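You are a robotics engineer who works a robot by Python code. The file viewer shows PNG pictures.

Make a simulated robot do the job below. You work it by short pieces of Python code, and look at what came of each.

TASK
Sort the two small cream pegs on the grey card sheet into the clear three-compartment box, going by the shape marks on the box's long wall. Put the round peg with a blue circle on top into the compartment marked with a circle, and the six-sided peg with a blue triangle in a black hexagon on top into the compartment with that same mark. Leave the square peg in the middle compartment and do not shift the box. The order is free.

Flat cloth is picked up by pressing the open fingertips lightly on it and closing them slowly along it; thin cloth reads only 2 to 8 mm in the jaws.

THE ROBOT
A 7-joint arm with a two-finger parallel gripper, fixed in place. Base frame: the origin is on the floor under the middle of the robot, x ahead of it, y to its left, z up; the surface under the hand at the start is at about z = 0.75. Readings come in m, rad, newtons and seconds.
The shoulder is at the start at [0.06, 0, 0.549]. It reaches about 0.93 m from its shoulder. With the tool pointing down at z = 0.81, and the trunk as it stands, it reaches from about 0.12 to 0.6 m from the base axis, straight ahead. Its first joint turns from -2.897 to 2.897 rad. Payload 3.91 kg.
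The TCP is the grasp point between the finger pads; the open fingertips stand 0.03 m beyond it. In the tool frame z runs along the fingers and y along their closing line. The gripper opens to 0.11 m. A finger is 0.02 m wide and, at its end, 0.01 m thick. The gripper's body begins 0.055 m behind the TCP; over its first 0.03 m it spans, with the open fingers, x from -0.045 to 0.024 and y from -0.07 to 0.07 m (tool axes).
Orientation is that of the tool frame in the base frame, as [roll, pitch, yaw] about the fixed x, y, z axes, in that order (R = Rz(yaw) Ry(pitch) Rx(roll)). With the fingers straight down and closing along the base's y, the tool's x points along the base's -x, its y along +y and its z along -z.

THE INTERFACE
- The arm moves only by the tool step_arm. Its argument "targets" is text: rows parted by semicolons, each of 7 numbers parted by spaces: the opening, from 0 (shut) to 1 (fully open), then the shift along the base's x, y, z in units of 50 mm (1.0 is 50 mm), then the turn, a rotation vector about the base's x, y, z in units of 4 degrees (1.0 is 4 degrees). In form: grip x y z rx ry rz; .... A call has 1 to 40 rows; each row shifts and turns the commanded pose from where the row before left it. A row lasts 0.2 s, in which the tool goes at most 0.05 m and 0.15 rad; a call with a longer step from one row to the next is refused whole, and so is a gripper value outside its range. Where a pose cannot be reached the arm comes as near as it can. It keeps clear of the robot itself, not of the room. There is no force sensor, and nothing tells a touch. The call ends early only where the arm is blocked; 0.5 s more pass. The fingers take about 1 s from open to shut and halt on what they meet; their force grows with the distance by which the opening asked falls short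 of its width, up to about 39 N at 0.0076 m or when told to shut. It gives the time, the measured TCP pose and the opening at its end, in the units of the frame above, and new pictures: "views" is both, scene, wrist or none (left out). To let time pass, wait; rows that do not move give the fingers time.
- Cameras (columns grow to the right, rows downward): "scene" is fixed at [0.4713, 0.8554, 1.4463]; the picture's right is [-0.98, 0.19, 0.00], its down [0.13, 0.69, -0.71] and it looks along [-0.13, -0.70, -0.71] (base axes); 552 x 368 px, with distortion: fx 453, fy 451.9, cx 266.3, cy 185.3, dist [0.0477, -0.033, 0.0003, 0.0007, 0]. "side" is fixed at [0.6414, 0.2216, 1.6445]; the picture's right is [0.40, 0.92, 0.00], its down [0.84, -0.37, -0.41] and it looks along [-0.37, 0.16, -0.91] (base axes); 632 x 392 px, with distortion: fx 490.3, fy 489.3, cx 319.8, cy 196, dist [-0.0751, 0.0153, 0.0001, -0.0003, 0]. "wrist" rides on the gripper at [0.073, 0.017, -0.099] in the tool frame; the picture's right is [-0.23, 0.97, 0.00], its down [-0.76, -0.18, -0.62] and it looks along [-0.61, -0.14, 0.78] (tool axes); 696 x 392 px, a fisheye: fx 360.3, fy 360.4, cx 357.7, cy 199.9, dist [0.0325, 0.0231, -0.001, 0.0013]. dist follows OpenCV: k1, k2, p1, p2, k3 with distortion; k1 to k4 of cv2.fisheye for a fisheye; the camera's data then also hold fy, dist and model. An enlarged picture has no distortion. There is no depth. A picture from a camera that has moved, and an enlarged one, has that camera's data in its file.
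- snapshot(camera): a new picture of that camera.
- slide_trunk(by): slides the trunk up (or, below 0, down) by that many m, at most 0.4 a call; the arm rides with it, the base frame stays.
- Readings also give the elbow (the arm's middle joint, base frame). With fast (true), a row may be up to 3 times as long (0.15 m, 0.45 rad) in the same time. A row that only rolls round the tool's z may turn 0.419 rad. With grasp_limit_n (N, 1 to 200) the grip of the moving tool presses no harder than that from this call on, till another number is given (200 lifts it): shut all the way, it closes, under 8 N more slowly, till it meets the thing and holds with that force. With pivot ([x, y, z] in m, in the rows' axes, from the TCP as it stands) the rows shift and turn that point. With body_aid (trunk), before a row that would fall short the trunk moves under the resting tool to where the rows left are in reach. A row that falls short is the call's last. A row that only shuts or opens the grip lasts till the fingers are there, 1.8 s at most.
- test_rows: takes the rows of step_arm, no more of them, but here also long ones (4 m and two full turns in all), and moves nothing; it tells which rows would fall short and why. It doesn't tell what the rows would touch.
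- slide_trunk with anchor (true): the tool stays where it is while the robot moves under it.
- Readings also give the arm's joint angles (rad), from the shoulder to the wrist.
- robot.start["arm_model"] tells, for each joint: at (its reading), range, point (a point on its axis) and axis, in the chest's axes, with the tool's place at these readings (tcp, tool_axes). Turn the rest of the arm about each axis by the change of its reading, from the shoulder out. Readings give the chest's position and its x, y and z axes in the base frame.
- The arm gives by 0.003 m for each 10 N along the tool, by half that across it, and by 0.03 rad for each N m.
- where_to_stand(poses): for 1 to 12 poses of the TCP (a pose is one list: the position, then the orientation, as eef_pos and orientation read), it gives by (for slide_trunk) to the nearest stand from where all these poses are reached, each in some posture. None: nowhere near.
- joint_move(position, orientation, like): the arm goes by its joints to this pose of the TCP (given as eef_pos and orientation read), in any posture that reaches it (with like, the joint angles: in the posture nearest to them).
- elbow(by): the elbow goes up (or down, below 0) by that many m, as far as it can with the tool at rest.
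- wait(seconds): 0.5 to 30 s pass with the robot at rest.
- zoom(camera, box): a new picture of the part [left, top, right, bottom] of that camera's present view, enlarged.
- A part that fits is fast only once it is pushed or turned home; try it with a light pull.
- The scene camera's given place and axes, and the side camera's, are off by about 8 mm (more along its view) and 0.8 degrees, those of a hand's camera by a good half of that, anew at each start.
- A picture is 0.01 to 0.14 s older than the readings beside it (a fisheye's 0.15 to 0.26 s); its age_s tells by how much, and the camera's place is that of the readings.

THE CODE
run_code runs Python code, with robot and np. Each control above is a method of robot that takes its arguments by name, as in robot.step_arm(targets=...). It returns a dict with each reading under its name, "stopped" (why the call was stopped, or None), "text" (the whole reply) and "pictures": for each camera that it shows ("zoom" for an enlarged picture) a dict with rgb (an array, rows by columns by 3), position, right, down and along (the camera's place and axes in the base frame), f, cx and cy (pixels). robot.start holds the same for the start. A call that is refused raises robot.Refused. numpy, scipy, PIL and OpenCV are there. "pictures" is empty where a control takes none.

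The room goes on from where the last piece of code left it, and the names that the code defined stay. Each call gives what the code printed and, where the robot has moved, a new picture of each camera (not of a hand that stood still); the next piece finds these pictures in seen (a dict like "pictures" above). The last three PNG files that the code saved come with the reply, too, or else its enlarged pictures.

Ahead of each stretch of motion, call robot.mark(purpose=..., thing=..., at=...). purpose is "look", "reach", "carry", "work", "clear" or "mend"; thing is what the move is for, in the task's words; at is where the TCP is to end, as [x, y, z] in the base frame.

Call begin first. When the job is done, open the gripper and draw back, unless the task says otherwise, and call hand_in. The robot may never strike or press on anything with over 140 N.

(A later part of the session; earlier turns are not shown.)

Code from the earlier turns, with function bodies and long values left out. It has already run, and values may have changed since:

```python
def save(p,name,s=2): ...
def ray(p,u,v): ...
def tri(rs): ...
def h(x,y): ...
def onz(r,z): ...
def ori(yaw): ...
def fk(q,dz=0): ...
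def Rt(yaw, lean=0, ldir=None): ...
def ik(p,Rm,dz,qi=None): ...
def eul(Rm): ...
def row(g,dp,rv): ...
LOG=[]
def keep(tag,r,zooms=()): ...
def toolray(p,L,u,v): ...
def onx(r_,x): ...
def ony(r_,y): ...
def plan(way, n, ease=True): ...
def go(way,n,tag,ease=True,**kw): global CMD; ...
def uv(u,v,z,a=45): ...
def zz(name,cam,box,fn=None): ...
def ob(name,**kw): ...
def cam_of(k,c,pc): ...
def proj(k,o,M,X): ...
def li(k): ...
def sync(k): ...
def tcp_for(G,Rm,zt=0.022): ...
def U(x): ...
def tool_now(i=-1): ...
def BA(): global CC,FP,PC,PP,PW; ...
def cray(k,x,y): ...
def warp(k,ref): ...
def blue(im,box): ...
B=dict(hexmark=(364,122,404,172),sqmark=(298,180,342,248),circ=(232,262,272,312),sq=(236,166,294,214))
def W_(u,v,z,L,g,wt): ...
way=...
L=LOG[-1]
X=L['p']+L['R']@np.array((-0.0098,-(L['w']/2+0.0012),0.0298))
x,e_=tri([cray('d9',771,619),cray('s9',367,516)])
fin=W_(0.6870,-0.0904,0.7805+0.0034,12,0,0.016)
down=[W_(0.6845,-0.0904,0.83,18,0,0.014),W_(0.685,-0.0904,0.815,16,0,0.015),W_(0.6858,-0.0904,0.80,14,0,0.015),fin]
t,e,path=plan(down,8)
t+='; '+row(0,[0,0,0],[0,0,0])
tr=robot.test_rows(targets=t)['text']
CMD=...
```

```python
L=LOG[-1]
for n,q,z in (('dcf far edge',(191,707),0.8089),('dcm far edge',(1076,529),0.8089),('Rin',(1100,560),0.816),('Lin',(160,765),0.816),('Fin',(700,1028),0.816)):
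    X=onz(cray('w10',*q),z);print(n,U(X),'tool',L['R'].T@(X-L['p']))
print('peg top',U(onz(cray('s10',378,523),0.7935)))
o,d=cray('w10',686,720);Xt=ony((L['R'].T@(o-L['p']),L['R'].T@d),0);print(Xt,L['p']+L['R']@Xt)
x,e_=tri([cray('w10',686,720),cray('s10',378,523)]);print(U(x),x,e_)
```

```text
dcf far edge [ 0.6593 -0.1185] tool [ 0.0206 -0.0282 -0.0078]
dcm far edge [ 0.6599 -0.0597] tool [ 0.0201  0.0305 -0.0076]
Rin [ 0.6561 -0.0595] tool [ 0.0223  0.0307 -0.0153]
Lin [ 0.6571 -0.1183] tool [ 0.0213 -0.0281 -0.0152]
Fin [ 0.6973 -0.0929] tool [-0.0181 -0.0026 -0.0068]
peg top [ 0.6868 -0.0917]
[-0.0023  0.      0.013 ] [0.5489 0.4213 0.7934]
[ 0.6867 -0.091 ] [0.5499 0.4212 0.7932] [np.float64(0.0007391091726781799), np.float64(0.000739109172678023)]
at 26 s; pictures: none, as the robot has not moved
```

```python
g=0.0242/0.11;CMD['g']=g
up=[W_(0.6858,-0.0903,0.80,14,g,0.026),W_(0.685,-0.0903,0.815,16,g,0.02),W_(0.684,-0.0903,0.83,18,g,0.018),W_(0.678,-0.0903,0.848,19.5,g,0.02),W_(0.64,-0.0903,0.882,18,g,0.045),W_(0.57,-0.0903,0.905,14,g,0.06)]
t,e,path=plan(up,13)
rows=t.split('; ')
for i in range(len(rows)):
    if i>=2 and path[i-1,2]>0.862: rows[i]='1.0 '+rows[i].split(' ',1)[1]
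for a,b in zip(rows,path[1:]): print(a,U(b),round(b[2],4))
t='; '.join([row(g,[0,0,0],[0,0,0])]*2+rows)
tr=robot.test_rows(targets=t)['text'];print(tr)
if 'every' in tr:
    robot.mark(purpose='clear',thing='round peg',at=[float(a) for a in e['p']])
    r=robot.step_arm(targets=t,views='both');CMD=e;CMD['g']=1;keep('end',r);print(r['text'],r['stopped'])
    zz('s11','scene',[135,220,245,320],'a.png')
    zz('d11','side',[325,255,430,345],'b.png')
    zz('w11','wrist',[235,40,475,270],'c.png')
    for k in ('sb','s7','s11'):
        im=warp(k,'sb');print(k,{n:blue(im,b).round(2) for n,b in B.items()})
```

```text
0.2200 -0.0077 -0.0067 0.0772 0.0935 -0.0935 -0.0000 [ 0.6819 -0.0904] 0.8093
0.2200 -0.0115 -0.0104 0.1262 0.1406 -0.1406 0.0000 [ 0.6811 -0.0903] 0.8156
0.2200 -0.0148 -0.0140 0.1806 0.2028 -0.2028 0.0000 [ 0.6801 -0.0903] 0.8246
0.2200 -0.0178 -0.0179 0.2445 0.2876 -0.2876 -0.0000 [ 0.6789 -0.0903] 0.8368
0.2200 -0.0259 -0.0259 0.3004 0.3506 -0.3506 -0.0000 [ 0.677  -0.0903] 0.8519
0.2200 -0.0936 -0.0936 0.3468 0.2475 -0.2475 -0.0000 [ 0.6704 -0.0903] 0.8692
0.2200 -0.1950 -0.1950 0.3338 -0.1172 0.1172 0.0000 [ 0.6566 -0.0903] 0.8859
1.0 -0.2615 -0.2615 0.2830 -0.1147 0.1147 0.0000 [ 0.6381 -0.0903] 0.9
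1.0 -0.2548 -0.2548 0.1909 -0.1845 0.1845 0.0000 [ 0.6201 -0.0903] 0.9096
1.0 -0.2494 -0.2494 0.1468 -0.1906 0.1906 -0.0000 [ 0.6025 -0.0903] 0.9169
1.0 -0.2254 -0.2254 0.1004 -0.1591 0.1591 -0.0000 [ 0.5865 -0.0903] 0.9219
1.0 -0.1829 -0.1829 0.0590 -0.1219 0.1219 0.0000 [ 0.5736 -0.0903] 0.9249
1.0 -0.1263 -0.1263 0.0291 -0.0810 0.0810 -0.0000 [ 0.5647 -0.0903] 0.9263
every row is in reach
time_s: 29.3
eef_pos: [0.463, 0.3345, 0.928]
orientation: [3.139, 0.249, -2.358]
grip_width: 0.1101
joint angles: [-0.583, 0.33, 0.161, 0.902, -0.037, 1.662, -0.063]
elbow: [0.1882, 0.0912, 0.976]
joints allow a turn about the tool's z of: [3.142, -2.967]
trunk travel left (down, up): [-0.189, 0.001]
chest position: [0.0001, 0.0008, 0.6339]
chest axes: [[1.0, 0.0, -0.0016], [0.0, 1.0, -0.0027], [0.0016, 0.0027, 1.0]] None
s11 (372, 552, 3) 1690.4 559.6 -129.5
d11 (389, 632, 3) 2081.8 68.4 -251.5
w11 (696, 696, 3) 949.3 356.1 483.4
sb {'hexmark': array([382.02, 146.86]), 'sqmark': array([318.93, 213.61]), 'circ': array([251.44, 285.94]), 'sq': array([262.24, 190.59])}
s7 {'hexmark': array([383.09, 147.82]), 'sqmark': array([319.51, 214.25]), 'circ': array([251.52, 286.22]), 'sq': array([262.87, 190.87])}
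s11 {'hexmark': array([383.16, 147.79]), 'sqmark': array([319.53, 214.19]), 'circ': array([251.53, 286.15]), 'sq': array([262.98, 190.77])}
at 29 s; pictures: scene, wrist, side, a.png, b.png, c.png
```

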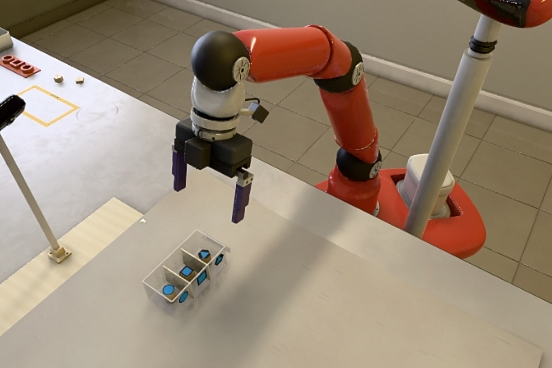

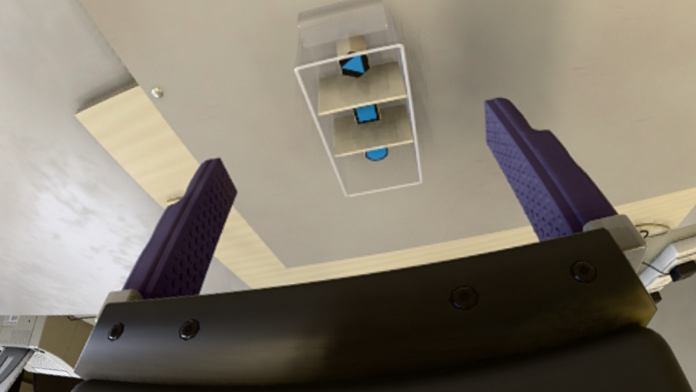

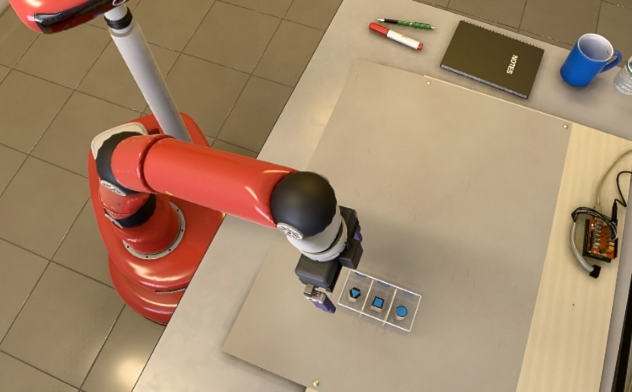

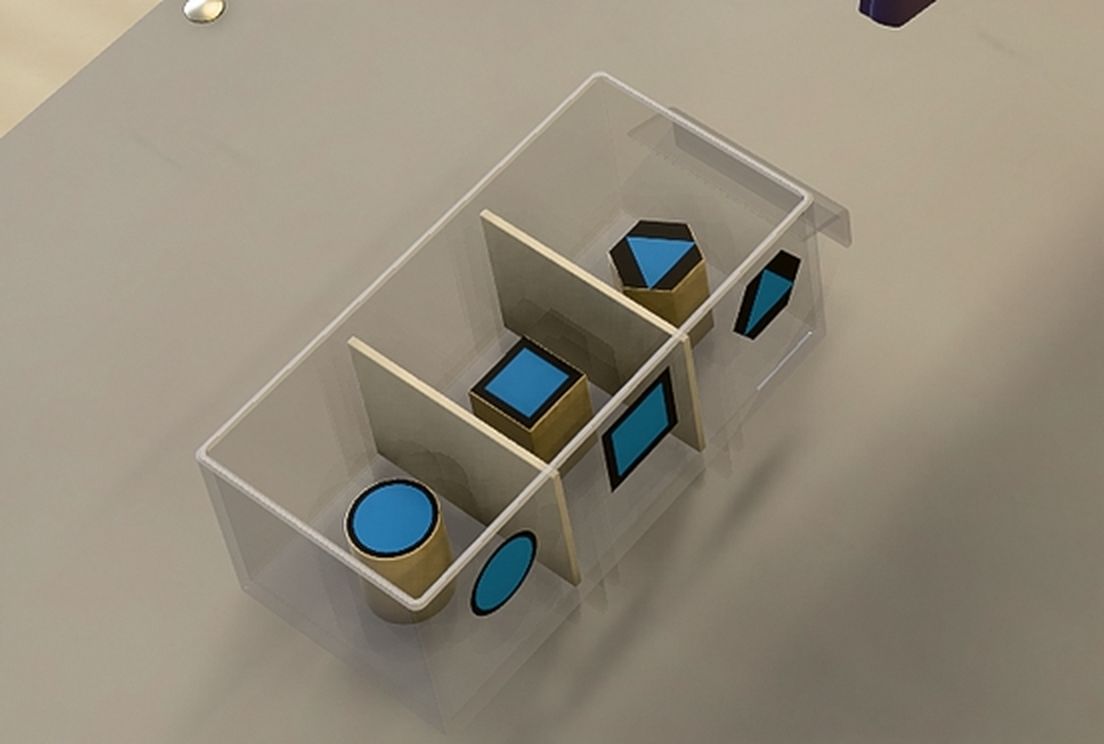

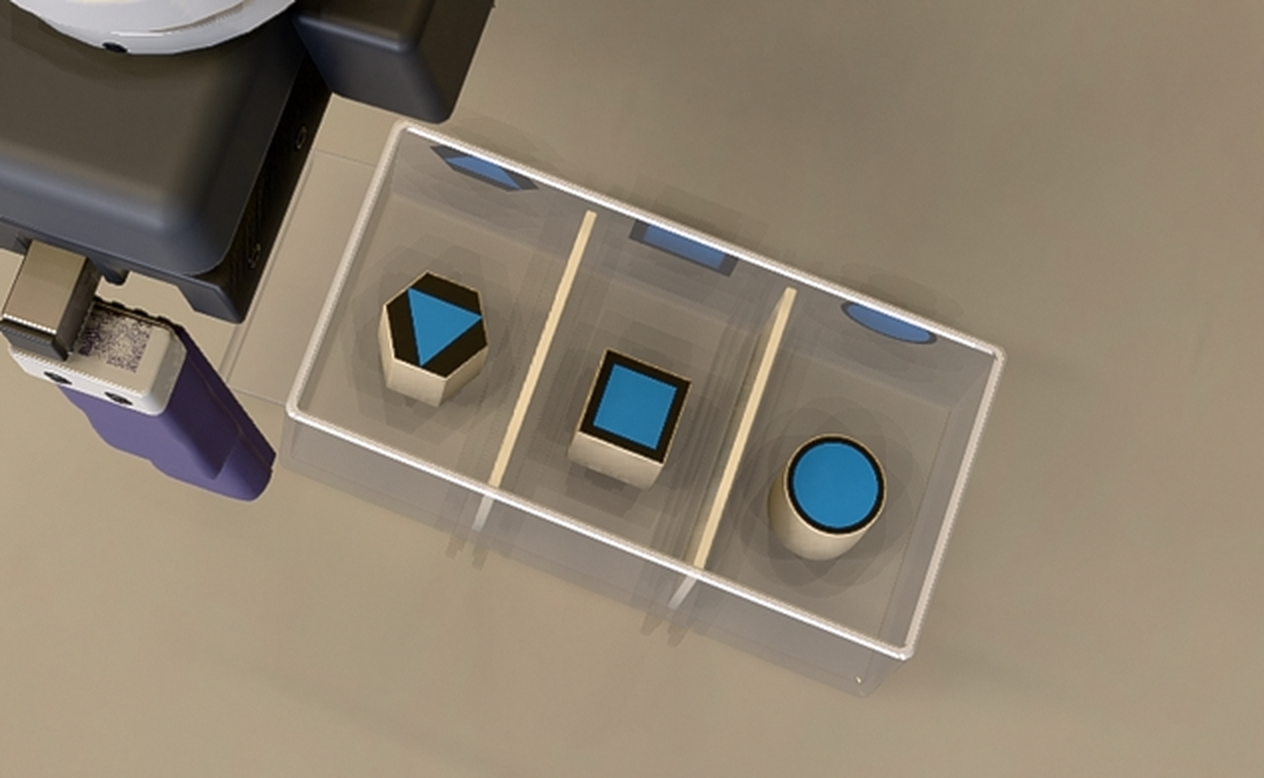

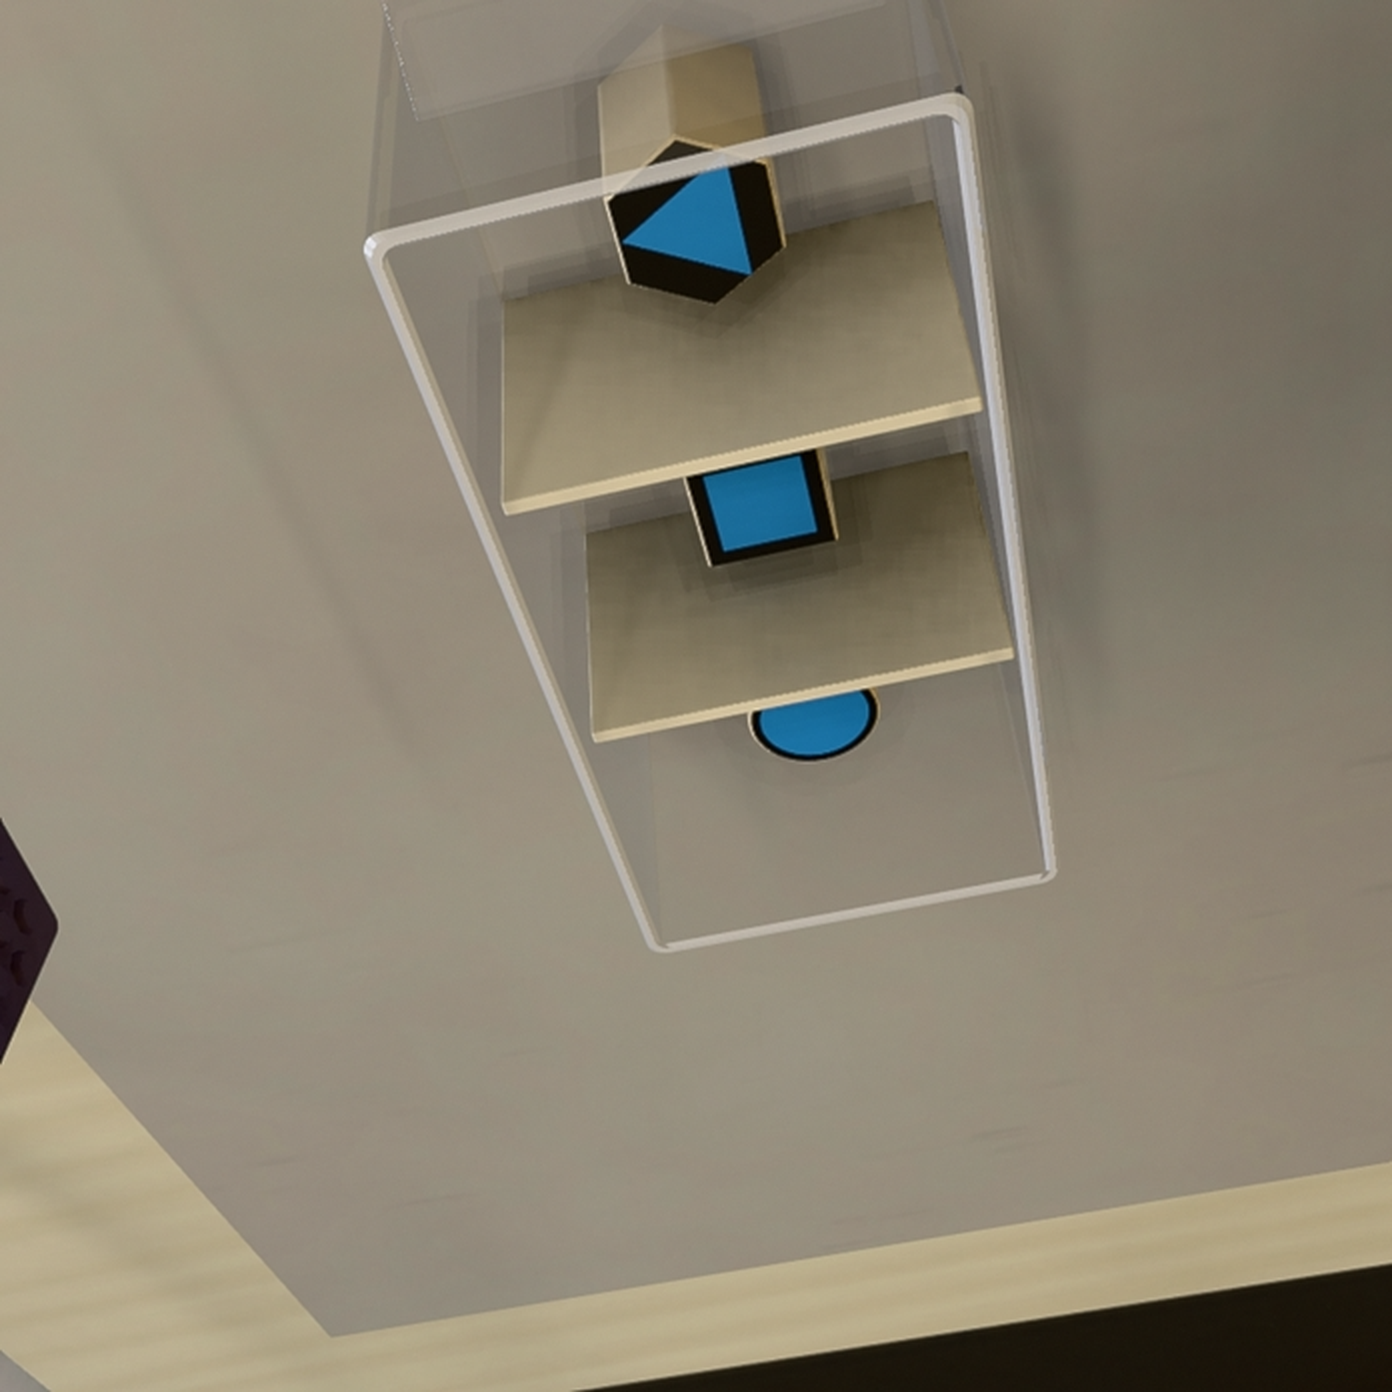

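Request:
hand_in()

```text
Handed in.
```

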